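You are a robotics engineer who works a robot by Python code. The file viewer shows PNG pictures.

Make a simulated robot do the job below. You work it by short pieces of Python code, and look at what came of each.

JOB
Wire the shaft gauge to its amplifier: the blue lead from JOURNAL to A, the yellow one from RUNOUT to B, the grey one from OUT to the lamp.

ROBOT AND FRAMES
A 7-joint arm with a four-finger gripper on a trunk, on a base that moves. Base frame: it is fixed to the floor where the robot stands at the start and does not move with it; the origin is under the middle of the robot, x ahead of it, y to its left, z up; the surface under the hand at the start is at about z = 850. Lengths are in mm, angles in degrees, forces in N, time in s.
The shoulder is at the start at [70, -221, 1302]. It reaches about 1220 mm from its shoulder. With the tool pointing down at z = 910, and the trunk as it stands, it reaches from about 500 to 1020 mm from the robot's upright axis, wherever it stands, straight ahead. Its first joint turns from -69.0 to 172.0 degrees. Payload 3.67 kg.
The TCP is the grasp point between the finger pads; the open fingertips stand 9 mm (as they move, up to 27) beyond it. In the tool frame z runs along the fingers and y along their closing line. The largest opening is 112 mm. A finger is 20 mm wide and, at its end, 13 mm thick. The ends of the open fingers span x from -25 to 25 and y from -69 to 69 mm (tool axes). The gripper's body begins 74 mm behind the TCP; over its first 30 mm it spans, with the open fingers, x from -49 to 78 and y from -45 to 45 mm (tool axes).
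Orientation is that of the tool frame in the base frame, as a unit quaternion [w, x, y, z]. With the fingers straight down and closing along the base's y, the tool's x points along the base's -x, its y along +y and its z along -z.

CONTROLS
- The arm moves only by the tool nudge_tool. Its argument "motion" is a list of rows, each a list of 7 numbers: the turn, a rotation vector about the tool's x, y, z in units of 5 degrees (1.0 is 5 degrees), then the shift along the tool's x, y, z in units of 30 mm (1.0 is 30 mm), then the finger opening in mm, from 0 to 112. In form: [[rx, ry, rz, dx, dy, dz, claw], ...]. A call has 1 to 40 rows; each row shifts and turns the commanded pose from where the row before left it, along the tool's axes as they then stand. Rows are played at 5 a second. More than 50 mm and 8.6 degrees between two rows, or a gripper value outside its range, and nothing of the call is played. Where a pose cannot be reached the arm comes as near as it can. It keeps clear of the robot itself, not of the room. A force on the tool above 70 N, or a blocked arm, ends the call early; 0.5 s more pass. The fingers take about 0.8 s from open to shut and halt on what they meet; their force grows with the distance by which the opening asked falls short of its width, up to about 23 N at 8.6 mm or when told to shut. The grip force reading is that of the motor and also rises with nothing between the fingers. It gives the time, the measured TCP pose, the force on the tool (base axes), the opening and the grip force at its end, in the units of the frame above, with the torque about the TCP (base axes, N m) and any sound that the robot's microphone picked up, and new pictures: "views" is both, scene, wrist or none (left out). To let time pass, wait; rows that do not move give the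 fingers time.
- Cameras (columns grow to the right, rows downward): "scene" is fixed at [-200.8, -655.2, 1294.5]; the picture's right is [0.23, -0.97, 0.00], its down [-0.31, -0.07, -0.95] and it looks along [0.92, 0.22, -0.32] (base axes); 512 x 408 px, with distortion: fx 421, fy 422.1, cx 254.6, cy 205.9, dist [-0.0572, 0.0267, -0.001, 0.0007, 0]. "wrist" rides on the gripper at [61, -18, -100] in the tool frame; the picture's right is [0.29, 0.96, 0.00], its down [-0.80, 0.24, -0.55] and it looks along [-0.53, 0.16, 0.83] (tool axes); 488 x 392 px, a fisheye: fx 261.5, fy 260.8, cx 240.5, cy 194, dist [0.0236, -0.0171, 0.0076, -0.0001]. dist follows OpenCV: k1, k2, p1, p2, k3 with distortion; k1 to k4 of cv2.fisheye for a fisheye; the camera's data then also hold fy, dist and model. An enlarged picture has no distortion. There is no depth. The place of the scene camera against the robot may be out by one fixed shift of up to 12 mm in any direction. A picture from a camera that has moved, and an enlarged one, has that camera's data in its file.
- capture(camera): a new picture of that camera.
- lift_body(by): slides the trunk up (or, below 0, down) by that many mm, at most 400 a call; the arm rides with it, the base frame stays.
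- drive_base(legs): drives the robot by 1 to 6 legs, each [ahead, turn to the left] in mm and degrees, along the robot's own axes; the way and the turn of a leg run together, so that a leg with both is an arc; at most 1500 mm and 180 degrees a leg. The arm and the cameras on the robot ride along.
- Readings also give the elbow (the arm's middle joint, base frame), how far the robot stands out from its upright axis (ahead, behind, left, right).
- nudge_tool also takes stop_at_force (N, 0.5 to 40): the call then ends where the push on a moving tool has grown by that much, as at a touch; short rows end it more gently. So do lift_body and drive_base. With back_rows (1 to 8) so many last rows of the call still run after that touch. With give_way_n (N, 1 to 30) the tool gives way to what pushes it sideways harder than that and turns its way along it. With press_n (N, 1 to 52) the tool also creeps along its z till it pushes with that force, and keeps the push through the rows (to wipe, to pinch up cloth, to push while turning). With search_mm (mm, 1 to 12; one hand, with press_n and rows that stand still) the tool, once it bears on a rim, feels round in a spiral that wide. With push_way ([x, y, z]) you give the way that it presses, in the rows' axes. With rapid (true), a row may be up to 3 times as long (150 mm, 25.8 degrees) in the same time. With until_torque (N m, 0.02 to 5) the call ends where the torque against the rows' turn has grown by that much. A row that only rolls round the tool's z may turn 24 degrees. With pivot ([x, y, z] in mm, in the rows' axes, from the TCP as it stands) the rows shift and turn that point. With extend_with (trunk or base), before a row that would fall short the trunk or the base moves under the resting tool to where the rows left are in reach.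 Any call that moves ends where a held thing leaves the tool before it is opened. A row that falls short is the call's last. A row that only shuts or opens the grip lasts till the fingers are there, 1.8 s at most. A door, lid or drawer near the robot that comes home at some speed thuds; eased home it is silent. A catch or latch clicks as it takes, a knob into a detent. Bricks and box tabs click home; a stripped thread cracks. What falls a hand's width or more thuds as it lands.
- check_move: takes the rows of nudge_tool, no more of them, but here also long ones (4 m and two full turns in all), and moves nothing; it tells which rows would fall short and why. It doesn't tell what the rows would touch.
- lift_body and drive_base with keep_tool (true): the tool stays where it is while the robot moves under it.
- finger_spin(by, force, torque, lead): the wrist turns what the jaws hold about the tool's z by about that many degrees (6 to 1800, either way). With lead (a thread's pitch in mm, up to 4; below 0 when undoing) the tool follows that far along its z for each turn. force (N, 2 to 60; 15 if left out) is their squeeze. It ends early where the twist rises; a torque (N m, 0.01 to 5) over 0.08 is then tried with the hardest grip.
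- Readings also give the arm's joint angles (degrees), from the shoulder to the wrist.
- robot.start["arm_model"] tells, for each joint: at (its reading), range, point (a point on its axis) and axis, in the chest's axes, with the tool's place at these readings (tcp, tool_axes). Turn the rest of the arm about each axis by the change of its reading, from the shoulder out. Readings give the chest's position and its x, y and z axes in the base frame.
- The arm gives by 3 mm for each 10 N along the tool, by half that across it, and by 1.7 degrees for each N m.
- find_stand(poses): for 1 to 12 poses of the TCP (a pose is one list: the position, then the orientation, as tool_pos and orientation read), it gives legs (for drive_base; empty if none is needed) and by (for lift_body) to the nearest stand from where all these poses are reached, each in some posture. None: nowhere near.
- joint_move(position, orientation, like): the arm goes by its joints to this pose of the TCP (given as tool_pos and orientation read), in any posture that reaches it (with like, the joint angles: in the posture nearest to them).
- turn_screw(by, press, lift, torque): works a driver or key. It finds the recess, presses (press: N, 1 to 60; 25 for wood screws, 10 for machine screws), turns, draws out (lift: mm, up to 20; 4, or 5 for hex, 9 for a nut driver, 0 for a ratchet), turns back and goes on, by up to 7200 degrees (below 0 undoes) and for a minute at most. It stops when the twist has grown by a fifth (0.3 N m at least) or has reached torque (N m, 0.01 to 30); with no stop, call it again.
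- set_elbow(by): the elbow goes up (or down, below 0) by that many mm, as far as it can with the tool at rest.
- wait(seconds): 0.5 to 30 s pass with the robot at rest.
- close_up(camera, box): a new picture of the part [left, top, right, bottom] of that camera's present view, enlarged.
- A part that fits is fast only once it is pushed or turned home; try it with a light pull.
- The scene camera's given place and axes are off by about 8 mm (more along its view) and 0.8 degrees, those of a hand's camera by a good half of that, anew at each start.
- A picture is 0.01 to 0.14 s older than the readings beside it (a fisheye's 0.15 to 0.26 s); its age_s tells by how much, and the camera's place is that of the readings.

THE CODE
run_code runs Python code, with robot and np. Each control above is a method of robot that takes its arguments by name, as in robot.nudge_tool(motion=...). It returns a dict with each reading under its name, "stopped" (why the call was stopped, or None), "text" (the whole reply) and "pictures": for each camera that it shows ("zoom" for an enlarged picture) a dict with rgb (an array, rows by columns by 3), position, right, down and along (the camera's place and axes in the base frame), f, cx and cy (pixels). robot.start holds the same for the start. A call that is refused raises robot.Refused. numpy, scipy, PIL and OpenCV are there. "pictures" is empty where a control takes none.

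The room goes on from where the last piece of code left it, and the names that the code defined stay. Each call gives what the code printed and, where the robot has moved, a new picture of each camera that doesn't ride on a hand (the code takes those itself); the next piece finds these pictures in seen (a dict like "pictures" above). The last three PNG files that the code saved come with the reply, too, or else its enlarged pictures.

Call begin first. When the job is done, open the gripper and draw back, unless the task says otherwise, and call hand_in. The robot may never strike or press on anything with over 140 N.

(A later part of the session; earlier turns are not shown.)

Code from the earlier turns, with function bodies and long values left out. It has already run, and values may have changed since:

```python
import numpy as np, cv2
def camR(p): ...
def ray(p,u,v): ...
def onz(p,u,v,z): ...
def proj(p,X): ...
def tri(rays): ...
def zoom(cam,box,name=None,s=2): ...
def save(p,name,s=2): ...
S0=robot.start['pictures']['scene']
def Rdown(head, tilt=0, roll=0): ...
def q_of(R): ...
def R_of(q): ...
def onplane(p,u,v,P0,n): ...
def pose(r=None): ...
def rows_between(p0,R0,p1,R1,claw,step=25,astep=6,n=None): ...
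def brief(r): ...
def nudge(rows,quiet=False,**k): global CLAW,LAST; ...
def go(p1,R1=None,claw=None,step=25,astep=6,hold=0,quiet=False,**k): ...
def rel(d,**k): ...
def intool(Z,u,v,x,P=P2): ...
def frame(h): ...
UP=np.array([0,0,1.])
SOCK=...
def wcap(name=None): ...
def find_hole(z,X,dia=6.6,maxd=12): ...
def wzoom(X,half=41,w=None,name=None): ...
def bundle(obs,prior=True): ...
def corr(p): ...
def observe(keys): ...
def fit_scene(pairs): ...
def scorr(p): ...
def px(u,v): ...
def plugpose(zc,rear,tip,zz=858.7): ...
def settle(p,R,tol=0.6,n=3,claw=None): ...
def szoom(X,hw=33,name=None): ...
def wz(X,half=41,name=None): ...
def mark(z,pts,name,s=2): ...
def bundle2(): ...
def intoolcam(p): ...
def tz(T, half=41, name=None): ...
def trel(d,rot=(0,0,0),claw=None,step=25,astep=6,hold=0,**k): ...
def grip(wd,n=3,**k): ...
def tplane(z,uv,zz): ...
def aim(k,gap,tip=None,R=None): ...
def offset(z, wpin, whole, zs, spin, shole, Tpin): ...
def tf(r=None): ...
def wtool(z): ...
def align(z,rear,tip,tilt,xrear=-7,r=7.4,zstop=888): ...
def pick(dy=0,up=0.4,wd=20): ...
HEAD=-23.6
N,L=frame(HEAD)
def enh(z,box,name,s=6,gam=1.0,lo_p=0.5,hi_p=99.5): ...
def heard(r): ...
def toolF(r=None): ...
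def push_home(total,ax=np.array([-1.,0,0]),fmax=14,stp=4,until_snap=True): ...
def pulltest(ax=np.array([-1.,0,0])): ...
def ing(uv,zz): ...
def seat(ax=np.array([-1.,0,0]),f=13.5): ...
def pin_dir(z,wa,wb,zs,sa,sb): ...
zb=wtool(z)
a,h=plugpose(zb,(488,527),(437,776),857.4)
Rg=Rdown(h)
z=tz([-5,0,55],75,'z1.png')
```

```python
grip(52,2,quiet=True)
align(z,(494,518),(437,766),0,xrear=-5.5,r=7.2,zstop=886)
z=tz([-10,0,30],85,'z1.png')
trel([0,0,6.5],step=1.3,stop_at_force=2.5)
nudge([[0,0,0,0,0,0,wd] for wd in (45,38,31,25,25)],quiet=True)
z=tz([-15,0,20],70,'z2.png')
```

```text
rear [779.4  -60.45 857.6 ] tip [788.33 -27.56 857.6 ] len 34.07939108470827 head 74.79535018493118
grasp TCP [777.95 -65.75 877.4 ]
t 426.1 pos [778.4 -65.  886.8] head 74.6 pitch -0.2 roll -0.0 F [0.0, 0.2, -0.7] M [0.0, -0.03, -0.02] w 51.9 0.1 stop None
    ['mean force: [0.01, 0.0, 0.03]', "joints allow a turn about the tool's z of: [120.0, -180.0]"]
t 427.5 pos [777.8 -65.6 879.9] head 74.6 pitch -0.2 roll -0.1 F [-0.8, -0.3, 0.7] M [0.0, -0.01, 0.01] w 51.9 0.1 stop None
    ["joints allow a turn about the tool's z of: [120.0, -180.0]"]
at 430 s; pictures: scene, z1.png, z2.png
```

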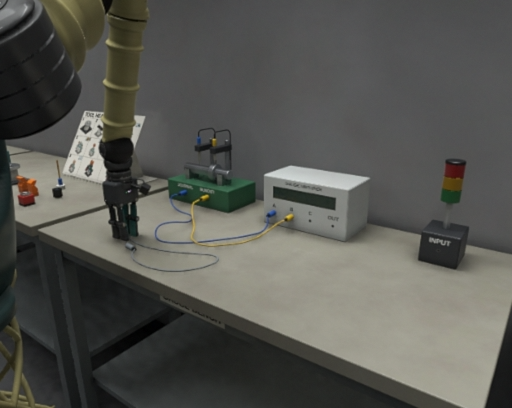

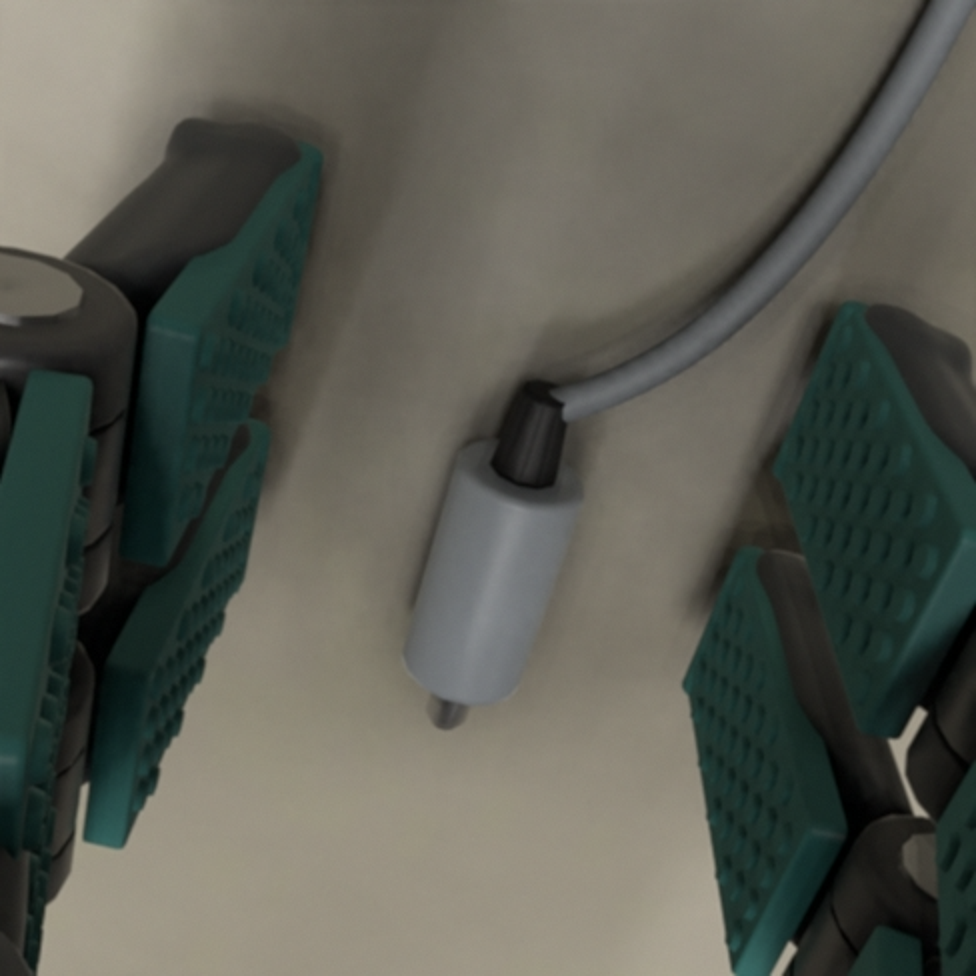

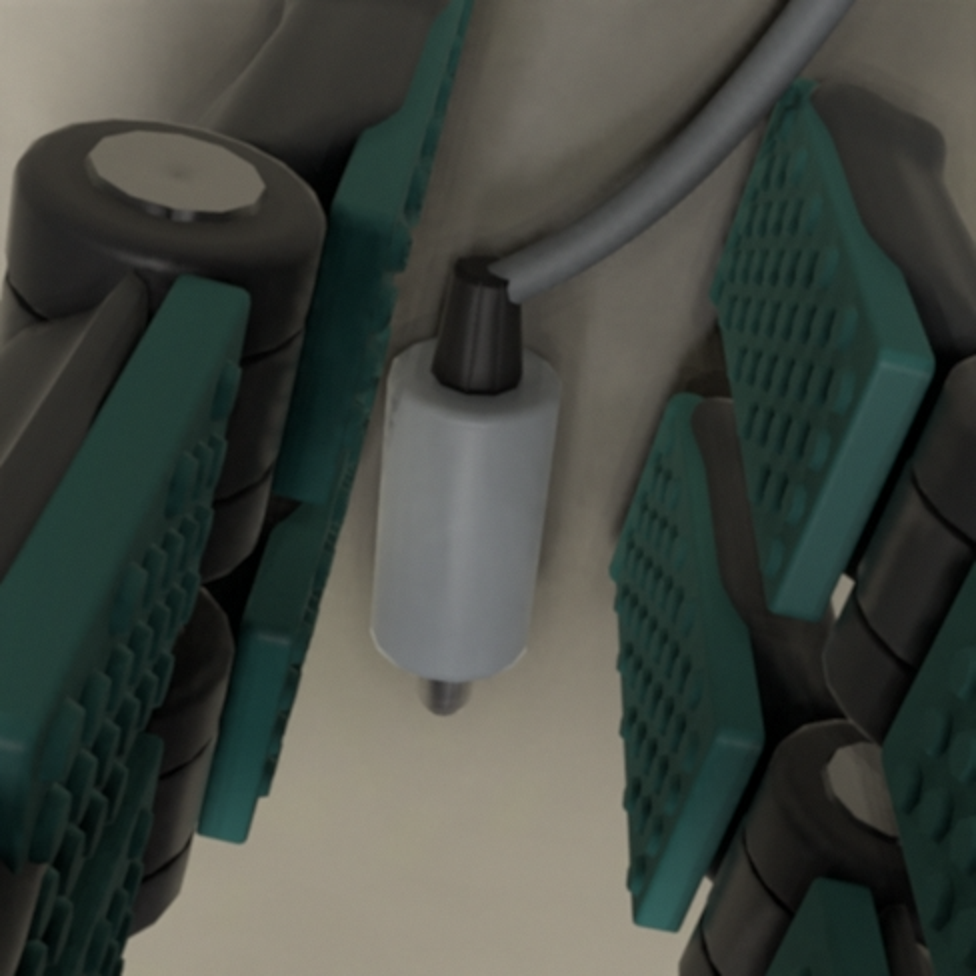

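```python
pick(0,up=0.3,wd=19)
trel([0,0,-10],step=3,quiet=True); trel([10,0,-8],step=5,hold=6)
z=tz([-25,0,20],50,'z2.png'); p,R=pose(); zs=szoom(p+R@np.array([-15,0,15]),22,'z3.png')
```

```text
t 430.9 pos [779.  -64.2 877.1] head 74.6 pitch -0.2 roll -0.0 F [0.5, 0.9, 0.7] M [0.0, -0.01, -0.02] w 24.7 0.0 stop stopped in row 4: the force on the tool changed by as much as was asked; the commanded pose now lies on the row's line, as far along as the tool got
    ["joints allow a turn about the tool's z of: [120.0, -180.0]", "stopped in row 4: the force on the tool changed by as much as was asked; the commanded pose now lies on the row's line, as far along as the tool got"]
t 433.1 pos [777.7 -65.  878.1] head 74.6 pitch -0.1 roll 0.1 F [0.6, 0.3, 0.6] M [0.05, -0.02, 0.03] w 14.6 22.5 stop None
    ['mean force: [-0.13, 0.06, 0.66]', "joints allow a turn about the tool's z of: [120.0, -180.0]"]
t 436.1 pos [776.3 -74.9 896.2] head 74.6 pitch -0.2 roll -0.0 F [-0.7, 0.3, 0.3] M [0.05, 0.0, 0.0] w 14.6 22.9 stop None
    ['mean force: [0.05, -0.32, -0.03]', "joints allow a turn about the tool's z of: [120.0, -180.0]"]
at 436 s; pictures: scene, z2.png, z3.png
```

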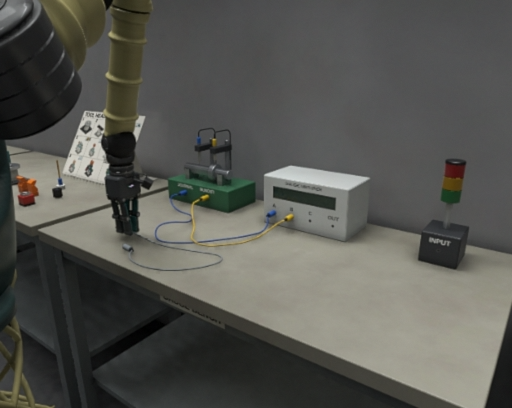

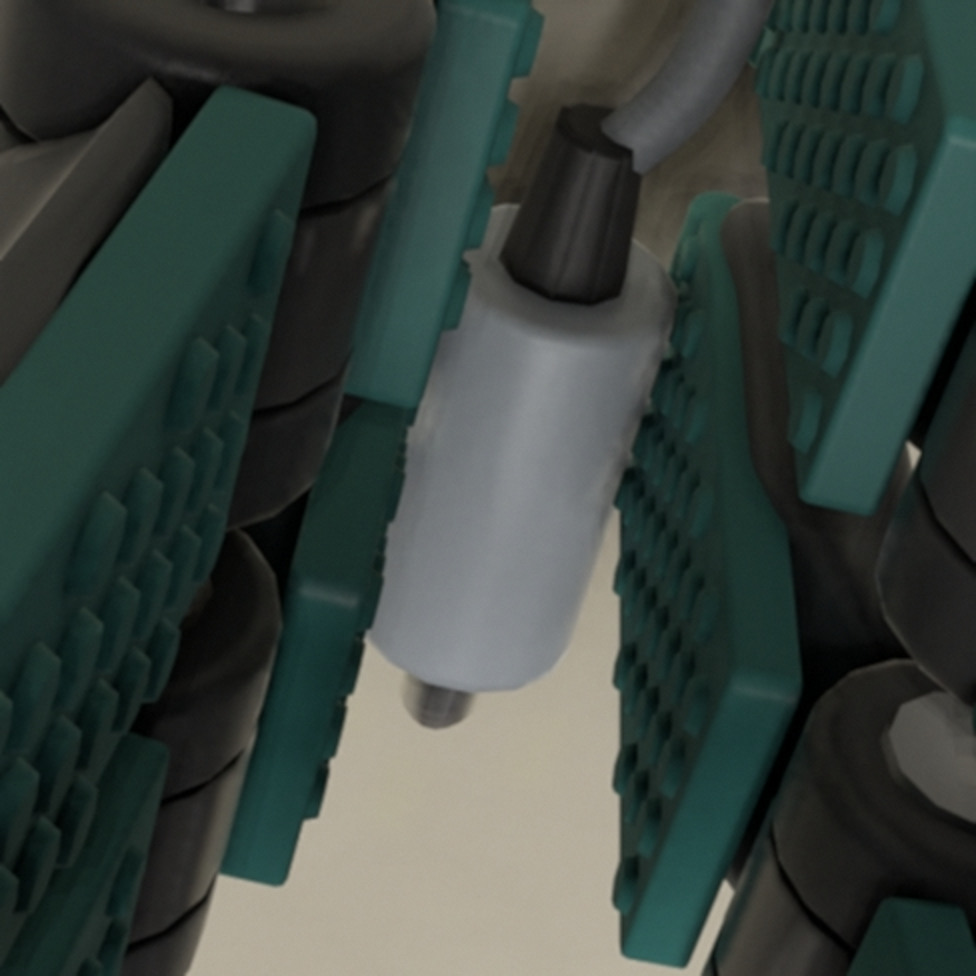

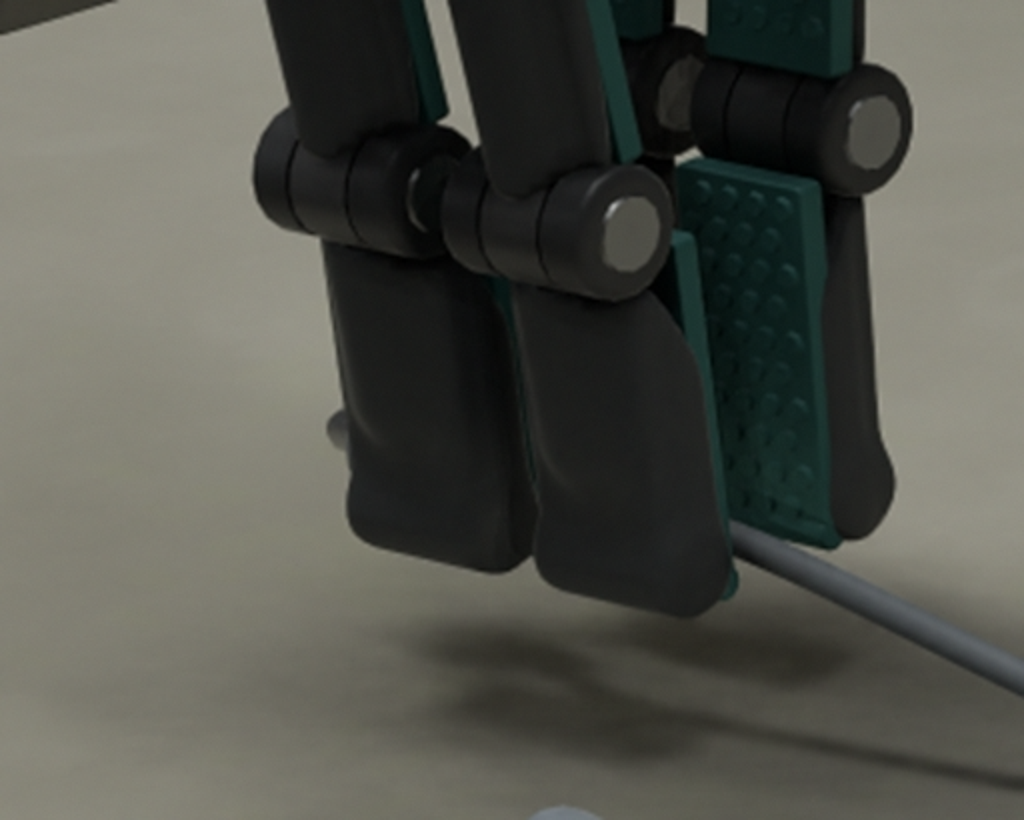

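```python
go([750,-140,1000],Rdown(80),step=12,quiet=True)
go([680,-400,1040],Rdown(95),step=15,hold=3)
p,R=pose(); zs=szoom(p+R@np.array([-30,0,19]),14,'z1.png'); z=tz([-40,0,20],30,'z2.png')
_=szoom([720,-350,900],130,'z3.png')
```

```text
t 443.4 pos [ 682.5 -399.8 1036.4] head 95.3 pitch -0.0 roll -0.2 F [-0.3, -1.6, 0.1] M [-0.02, -0.01, -0.01] w 14.6 22.6 stop None
    ['mean force: [-0.29, -0.32, -0.21]', "joints allow a turn about the tool's z of: [300.0, -130.0]"]
at 443 s; pictures: scene, z1.png, z2.png, z3.png
```

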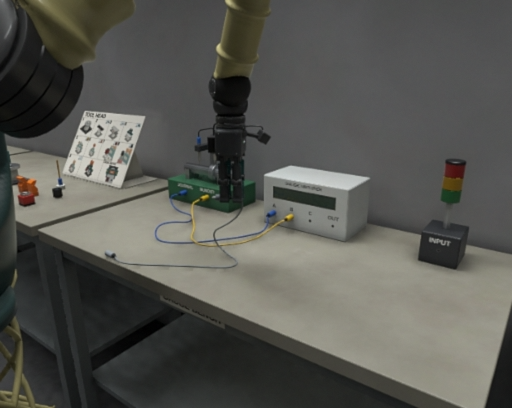

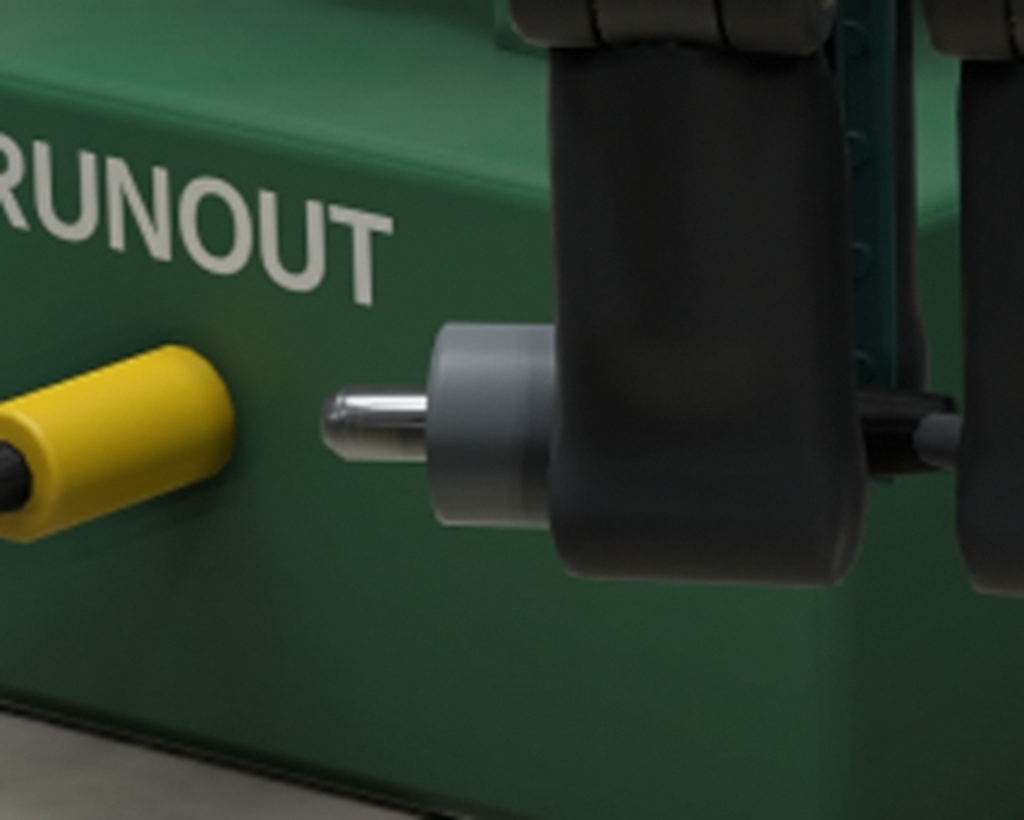

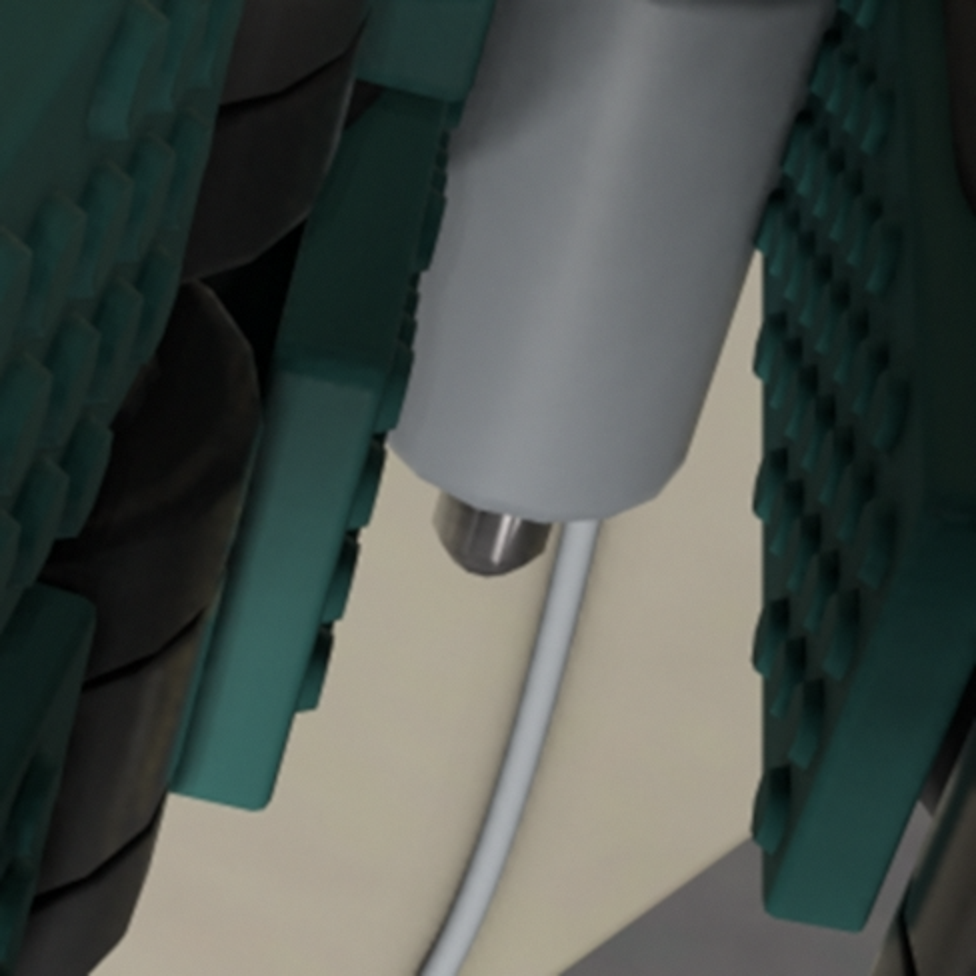

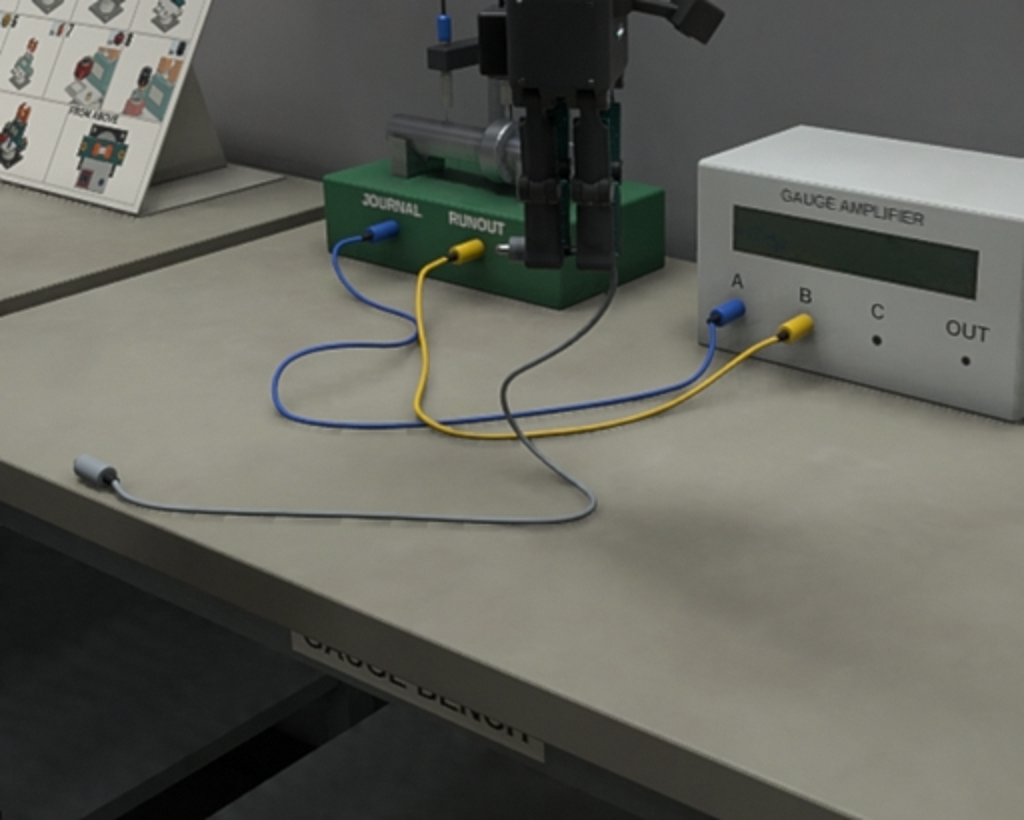

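```python
print(tplane(z,(492,532),19.6))
for uv in [(322,423),(345,424),(440,424),(558,424)]: print(R.T@(onplane(zs,*px(*uv),p,R[:,1])-p))
zf=scorr(zoom('scene',[80,230,146,283],'z1.png'))
S0c=scorr(S0)
E1=onz(S0c,39,231,850.4);E2=onz(S0c,490,400,850.4); print(E1,E2,E1@N,E2@N)
X=onz(S0c,110,255,857.6); print(X,X@N)
go([720,-470,1000],Rdown(70),step=10,astep=3)
zf2=scorr(zoom('scene',[80,230,146,283],'z2.png'))
```

```text
[-42.87  -0.05  19.6 ]
[-46.68   0.    19.39]
[-44.95   0.    19.4 ]
[-37.77   0.    19.13]
[-28.87   0.    18.79]
[769.15 210.2  850.4 ] [ 338.75 -872.82  850.4 ] 620.6660876578527 659.8534701612668
[653.91 -90.26 857.6 ] 635.3549717156214
t 445.8 pos [ 719.4 -470.  1002. ] head 70.0 pitch 0.2 roll 0.1 F [-0.2, -0.4, -0.6] M [0.02, -0.01, -0.05] w 14.6 23.2 stop None
    ["joints allow a turn about the tool's z of: [320.0, -140.0]"]
at 446 s; pictures: scene, z1.png, z2.png
```

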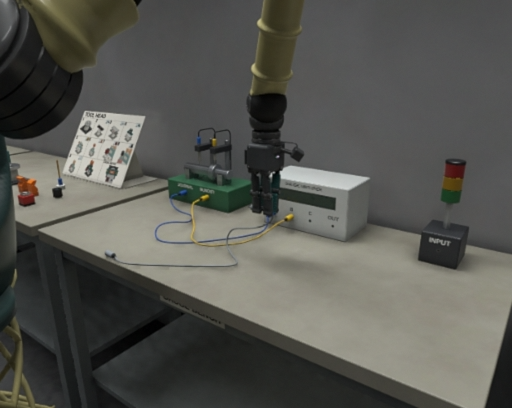

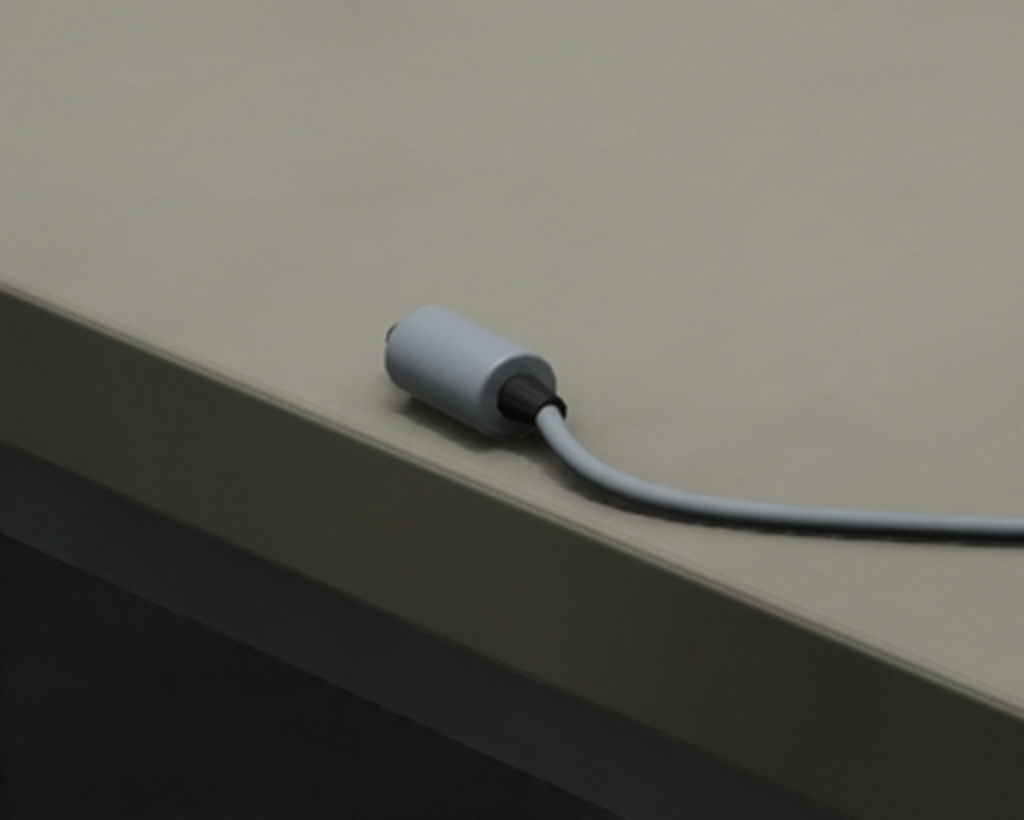

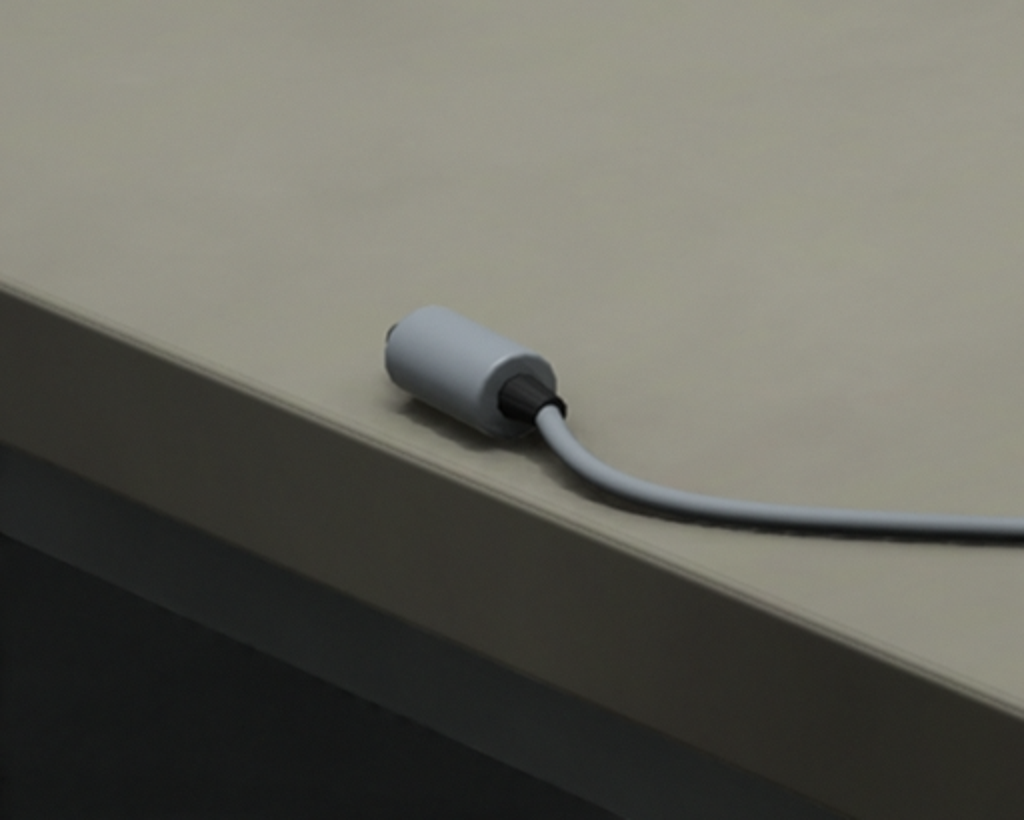

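```python
go([770,-570,970],Rdown(40),step=10,astep=3)
zf2=scorr(zoom('scene',[80,200,300,300],'z1.png'))
go([770,-660,950],Rdown(25),step=8,astep=3)
zf2=scorr(zoom('scene',[80,200,300,300],'z2.png'))
```

```text
t 448.8 pos [ 769.4 -569.8  969. ] head 40.2 pitch 0.0 roll 0.0 F [-0.8, -0.3, -0.1] M [-0.01, -0.04, -0.01] w 14.6 22.8 stop None
    ["joints allow a turn about the tool's z of: [290.0, -160.0]"]
t 451.7 pos [ 768.3 -662.2  948.1] head 24.7 pitch 0.0 roll 0.0 F [-0.3, -0.6, -0.2] M [0.02, 0.0, -0.01] w 14.6 22.9 stop None
    ["joints allow a turn about the tool's z of: [280.0, -160.0]"]
at 452 s; pictures: scene, z1.png, z2.png
```

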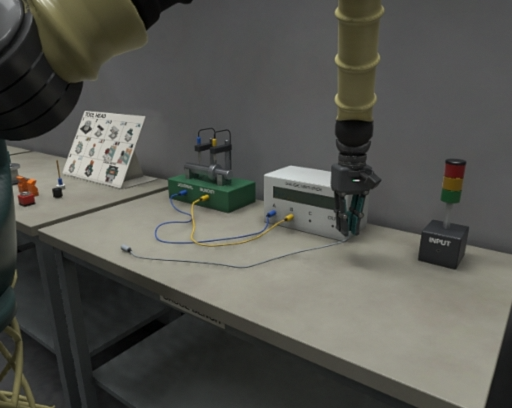

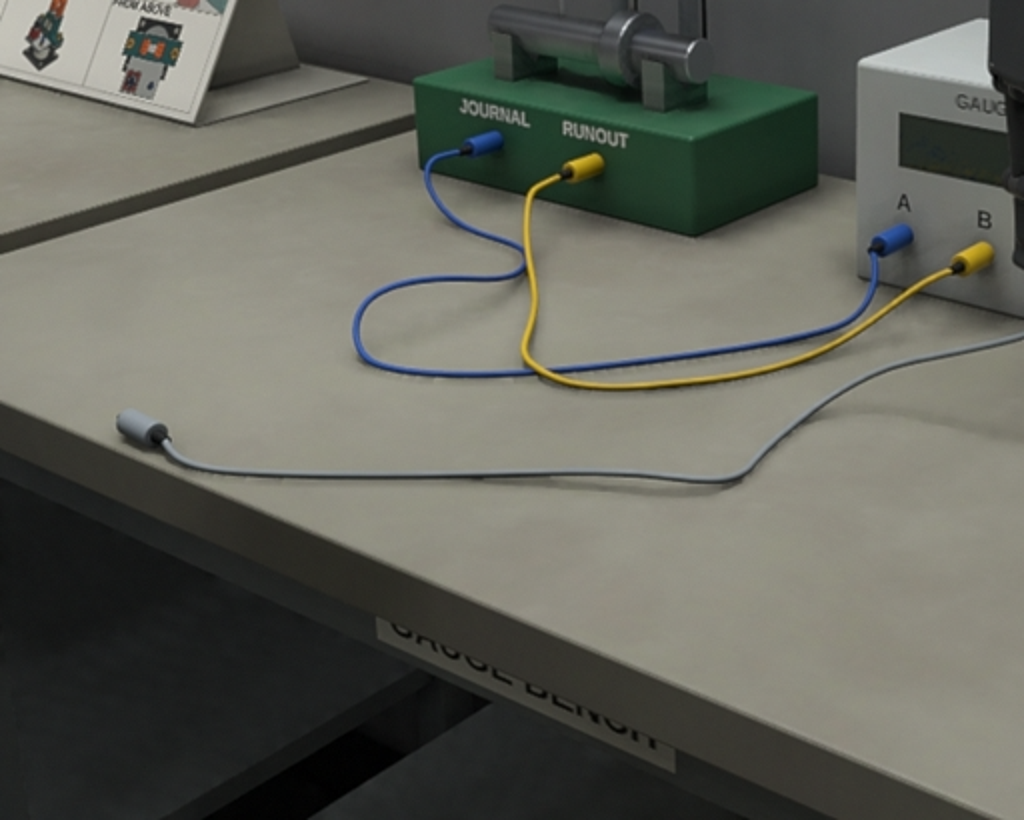

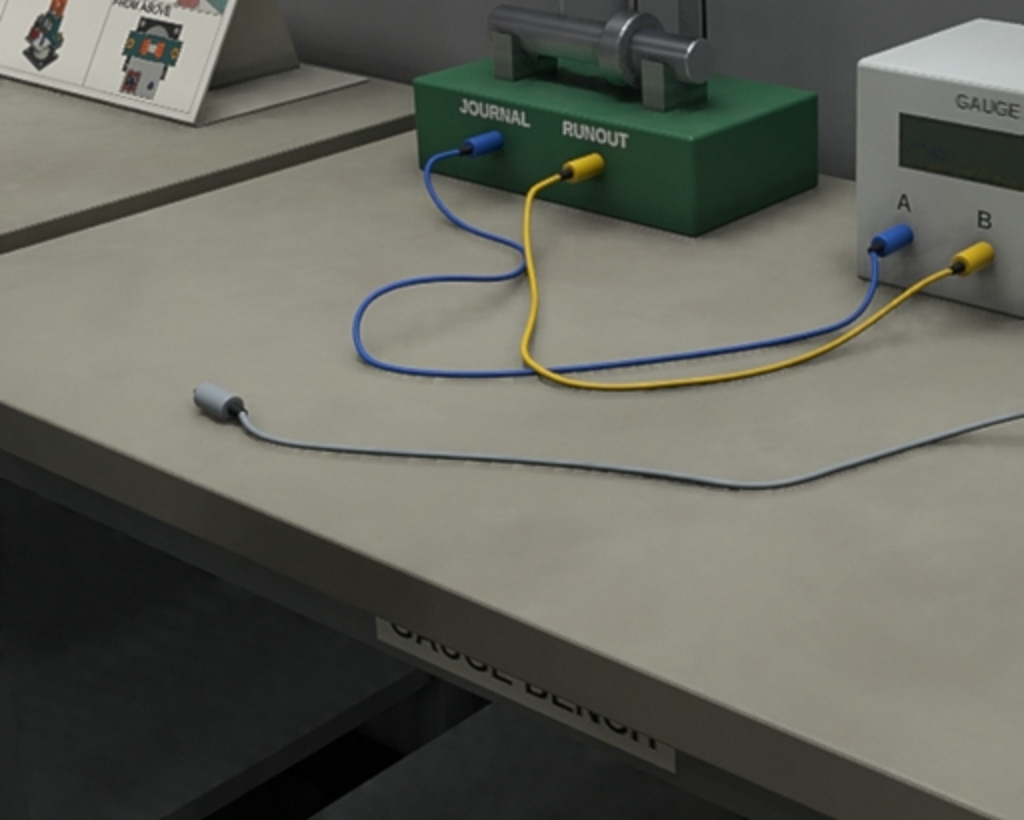

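```python
go([720,-770,940],Rdown(10),step=8,astep=3)
zf2=scorr(zoom('scene',[100,190,400,310],'z1.png'))
e=np.array([-42.9,-0.05,19.6]); TIP=np.array([-44.7,-0.05,19.6])
RO=Rdown(HEAD,0,37)
go(SOCK['OUT']-N*130+UP*45,Rdown(HEAD),step=8,astep=3)
p1,_=aim('OUT',40,R=RO); p0,R0=pose()
print(robot.check_move(motion=rows_between(p0,R0,p1,RO,0,n=1)+[[0,0,0,-50/30,0,0,0]])['text'])
zf2=scorr(zoom('scene',[100,190,400,310],'z2.png'))
```

```text
t 455.7 pos [ 721.1 -769.6  942.3] head 10.3 pitch 0.1 roll 0.2 F [-0.6, 0.7, 0.4] M [-0.01, 0.01, 0.03] w 14.6 22.4 stop None
    ["joints allow a turn about the tool's z of: [270.0, -170.0]"]
t 462.0 pos [ 772.4 -568.9  934.5] head -23.8 pitch -0.3 roll -0.1 F [0.4, 0.0, -0.4] M [0.03, 0.01, 0.03] w 14.6 22.6 stop None
    ["joints allow a turn about the tool's z of: [230.0, -220.0]"]
every row is in reach
at 462 s; pictures: scene, z1.png, z2.png
```

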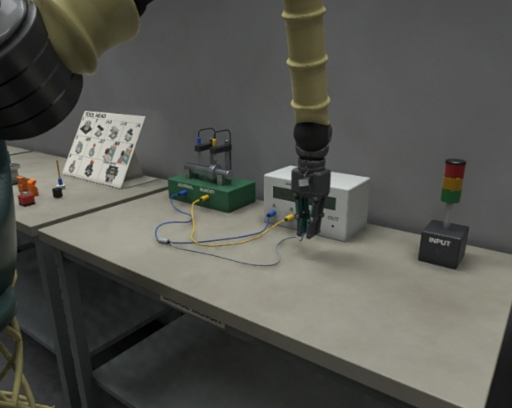

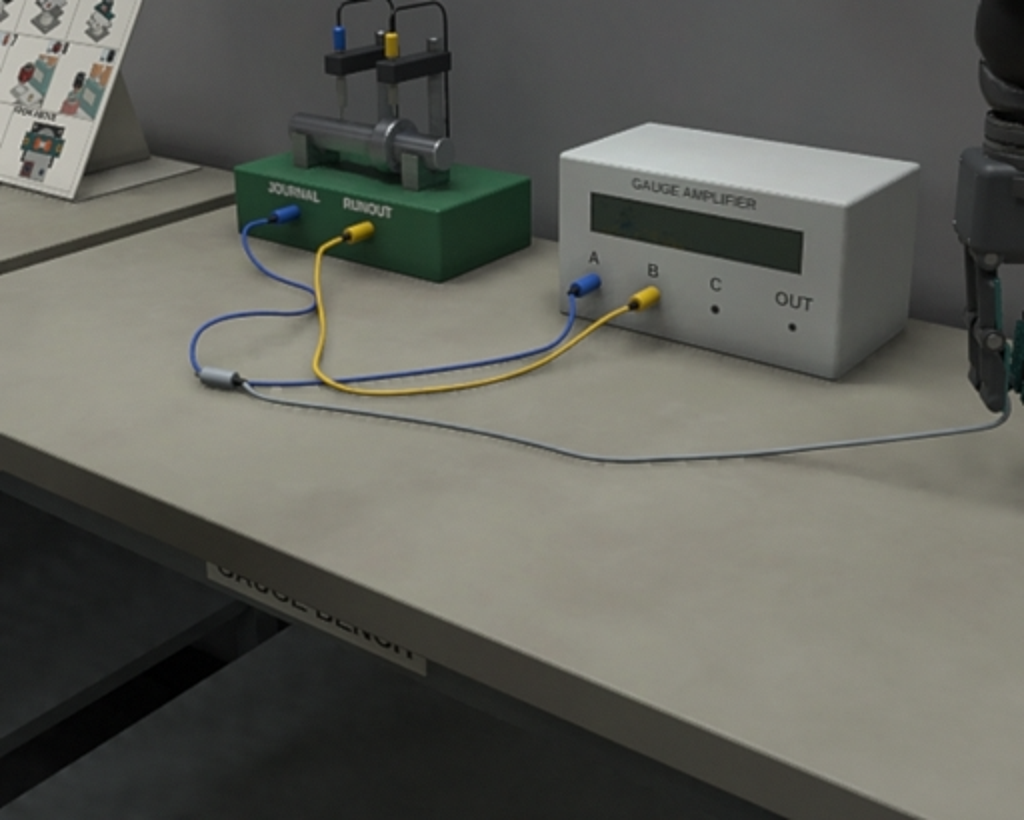

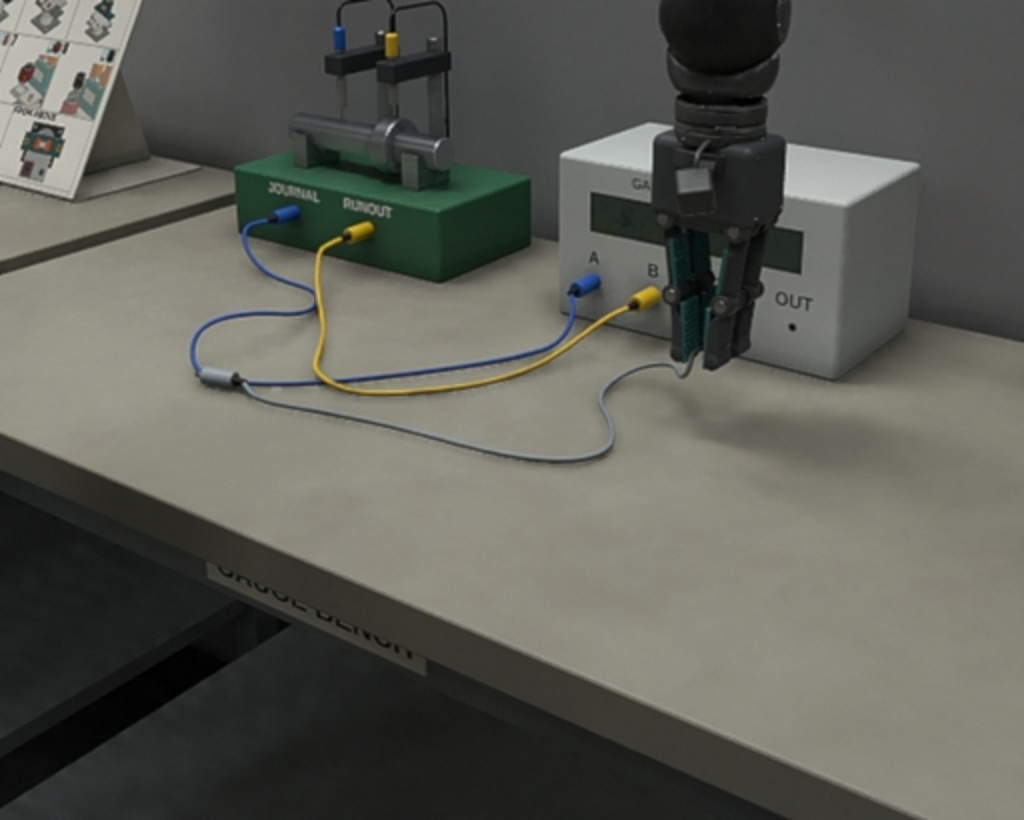

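```python
SOCK['OUT']=SOCK['OUT']+UP*2.2; SOCK['IN']=SOCK['IN']+UP*2.6
go(*aim('OUT',50,R=RO),step=6,astep=3,quiet=True)
go(*aim('OUT',22,R=RO),step=6,quiet=True,hold=2,stop_at_force=4)
z0=tz([-50,0,20],35,'z1.png'); P0=pose()
go(*aim('OUT',7,R=RO),step=3,hold=3,stop_at_force=4)
z=tz([-45,0,20],30,'z2.png'); zs=szoom(SOCK['OUT']+UP*50-L*50,70,'z3.png')
```

```text
t 469.7 pos [ 838.3 -611.   908.2] head -23.4 pitch 0.2 roll 37.2 F [0.5, -0.3, -0.2] M [0.01, 0.02, 0.01] w 14.6 22.5 stop None
    ['mean force: [0.36, 0.14, -0.1]', "joints allow a turn about the tool's z of: [240.0, -180.0]"]
at 470 s; pictures: scene, z1.png, z2.png, z3.png
```

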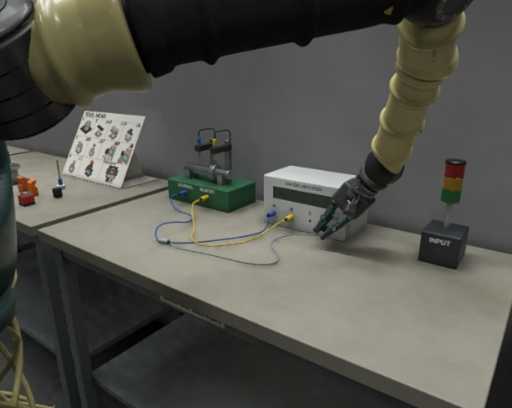

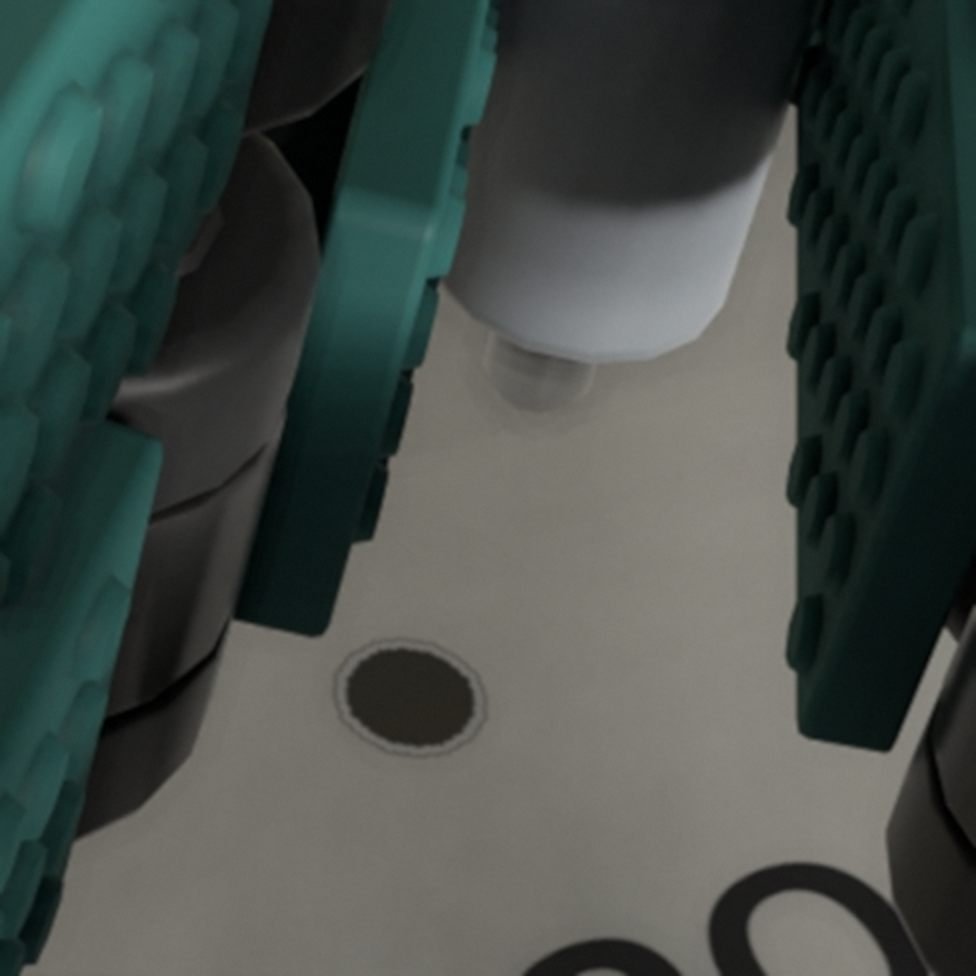

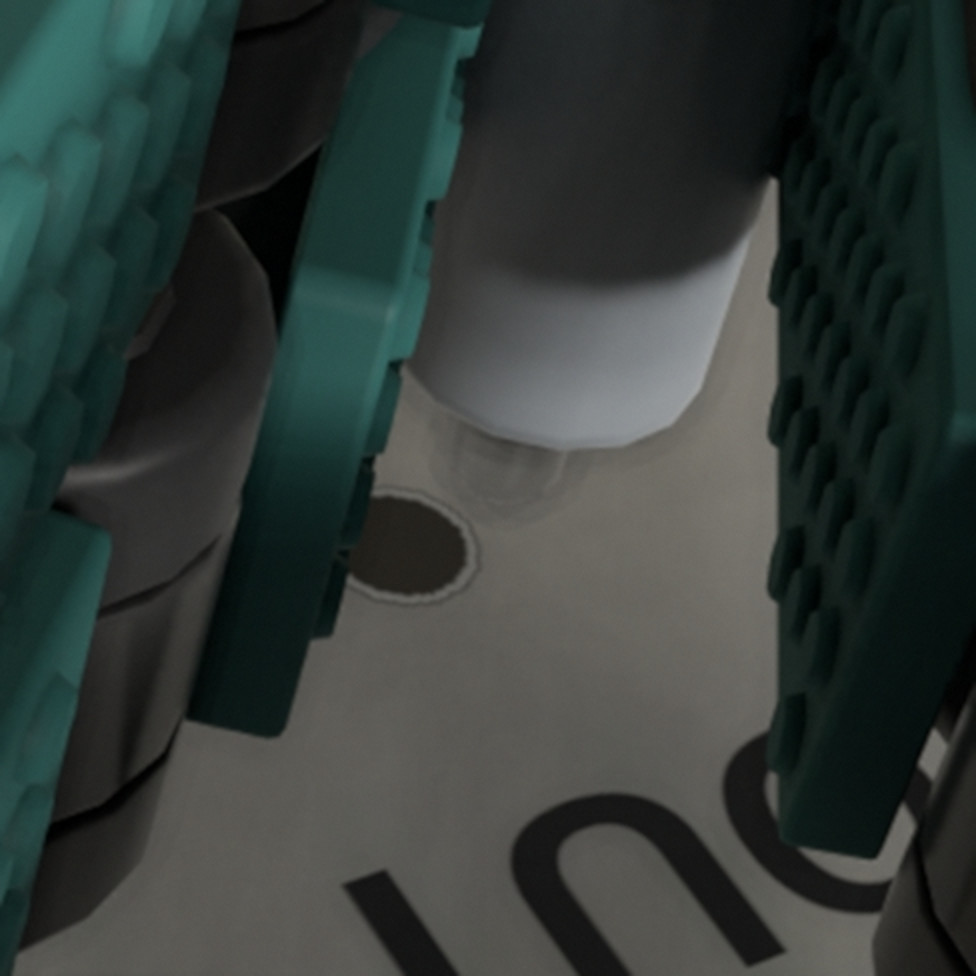

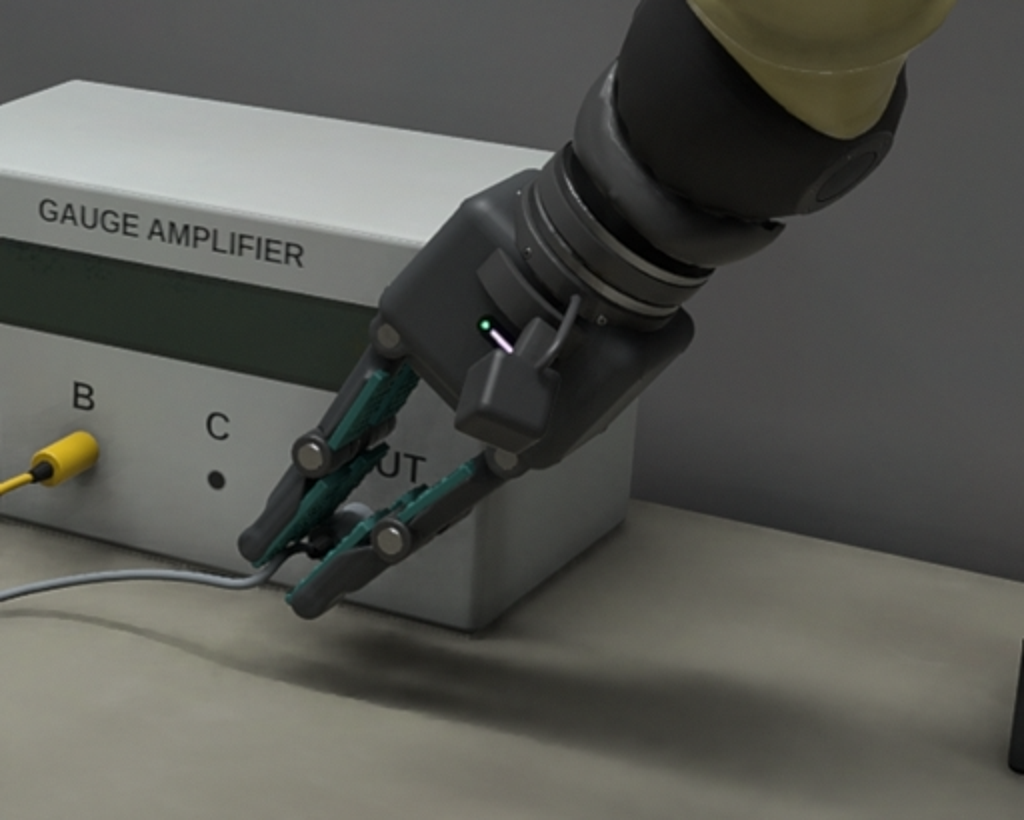

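```python
def xplane(z,uv,x): return onplane(z,*px(*uv),np.array([x,0,0.]),np.array([1.,0,0]))
print('pin',tplane(z0,(538,372),19.6))
print(tplane(z0,(411,697),19.6),tplane(z,(405,547),19.6))
for P,zz,uv in [(P0,z0,(411,697)),(pose(),z,(405,547))]:
    xf=-(SOCK['OUT']-P[0])@N; print(xf,xplane(zz,uv,xf))
hh=tplane(z,(405,547),19.6)
trel([0,hh[1]-e[1],0],step=1.5,hold=3)
z=tz([-45,0,20],30,'z2.png'); zs=szoom(SOCK['OUT']-N*15,20,'z3.png')
```

```text
pin [-42.87  -0.12  19.6 ]
[-65.75  -1.43  19.6 ] [-49.27  -3.34  19.6 ]
-65.76920620016396 [-65.77  -1.43  19.62]
-51.00688616357474 [-51.01  -3.17  21.47]
t 471.0 pos [ 835.6 -615.3  906.9] head -23.4 pitch 0.2 roll 37.2 F [-0.9, 0.3, 0.4] M [0.0, 0.04, 0.02] w 14.6 22.6 stop None
    ['mean force: [0.07, -0.09, -0.21]', "joints allow a turn about the tool's z of: [240.0, -180.0]"]
at 471 s; pictures: scene, z2.png, z3.png
```

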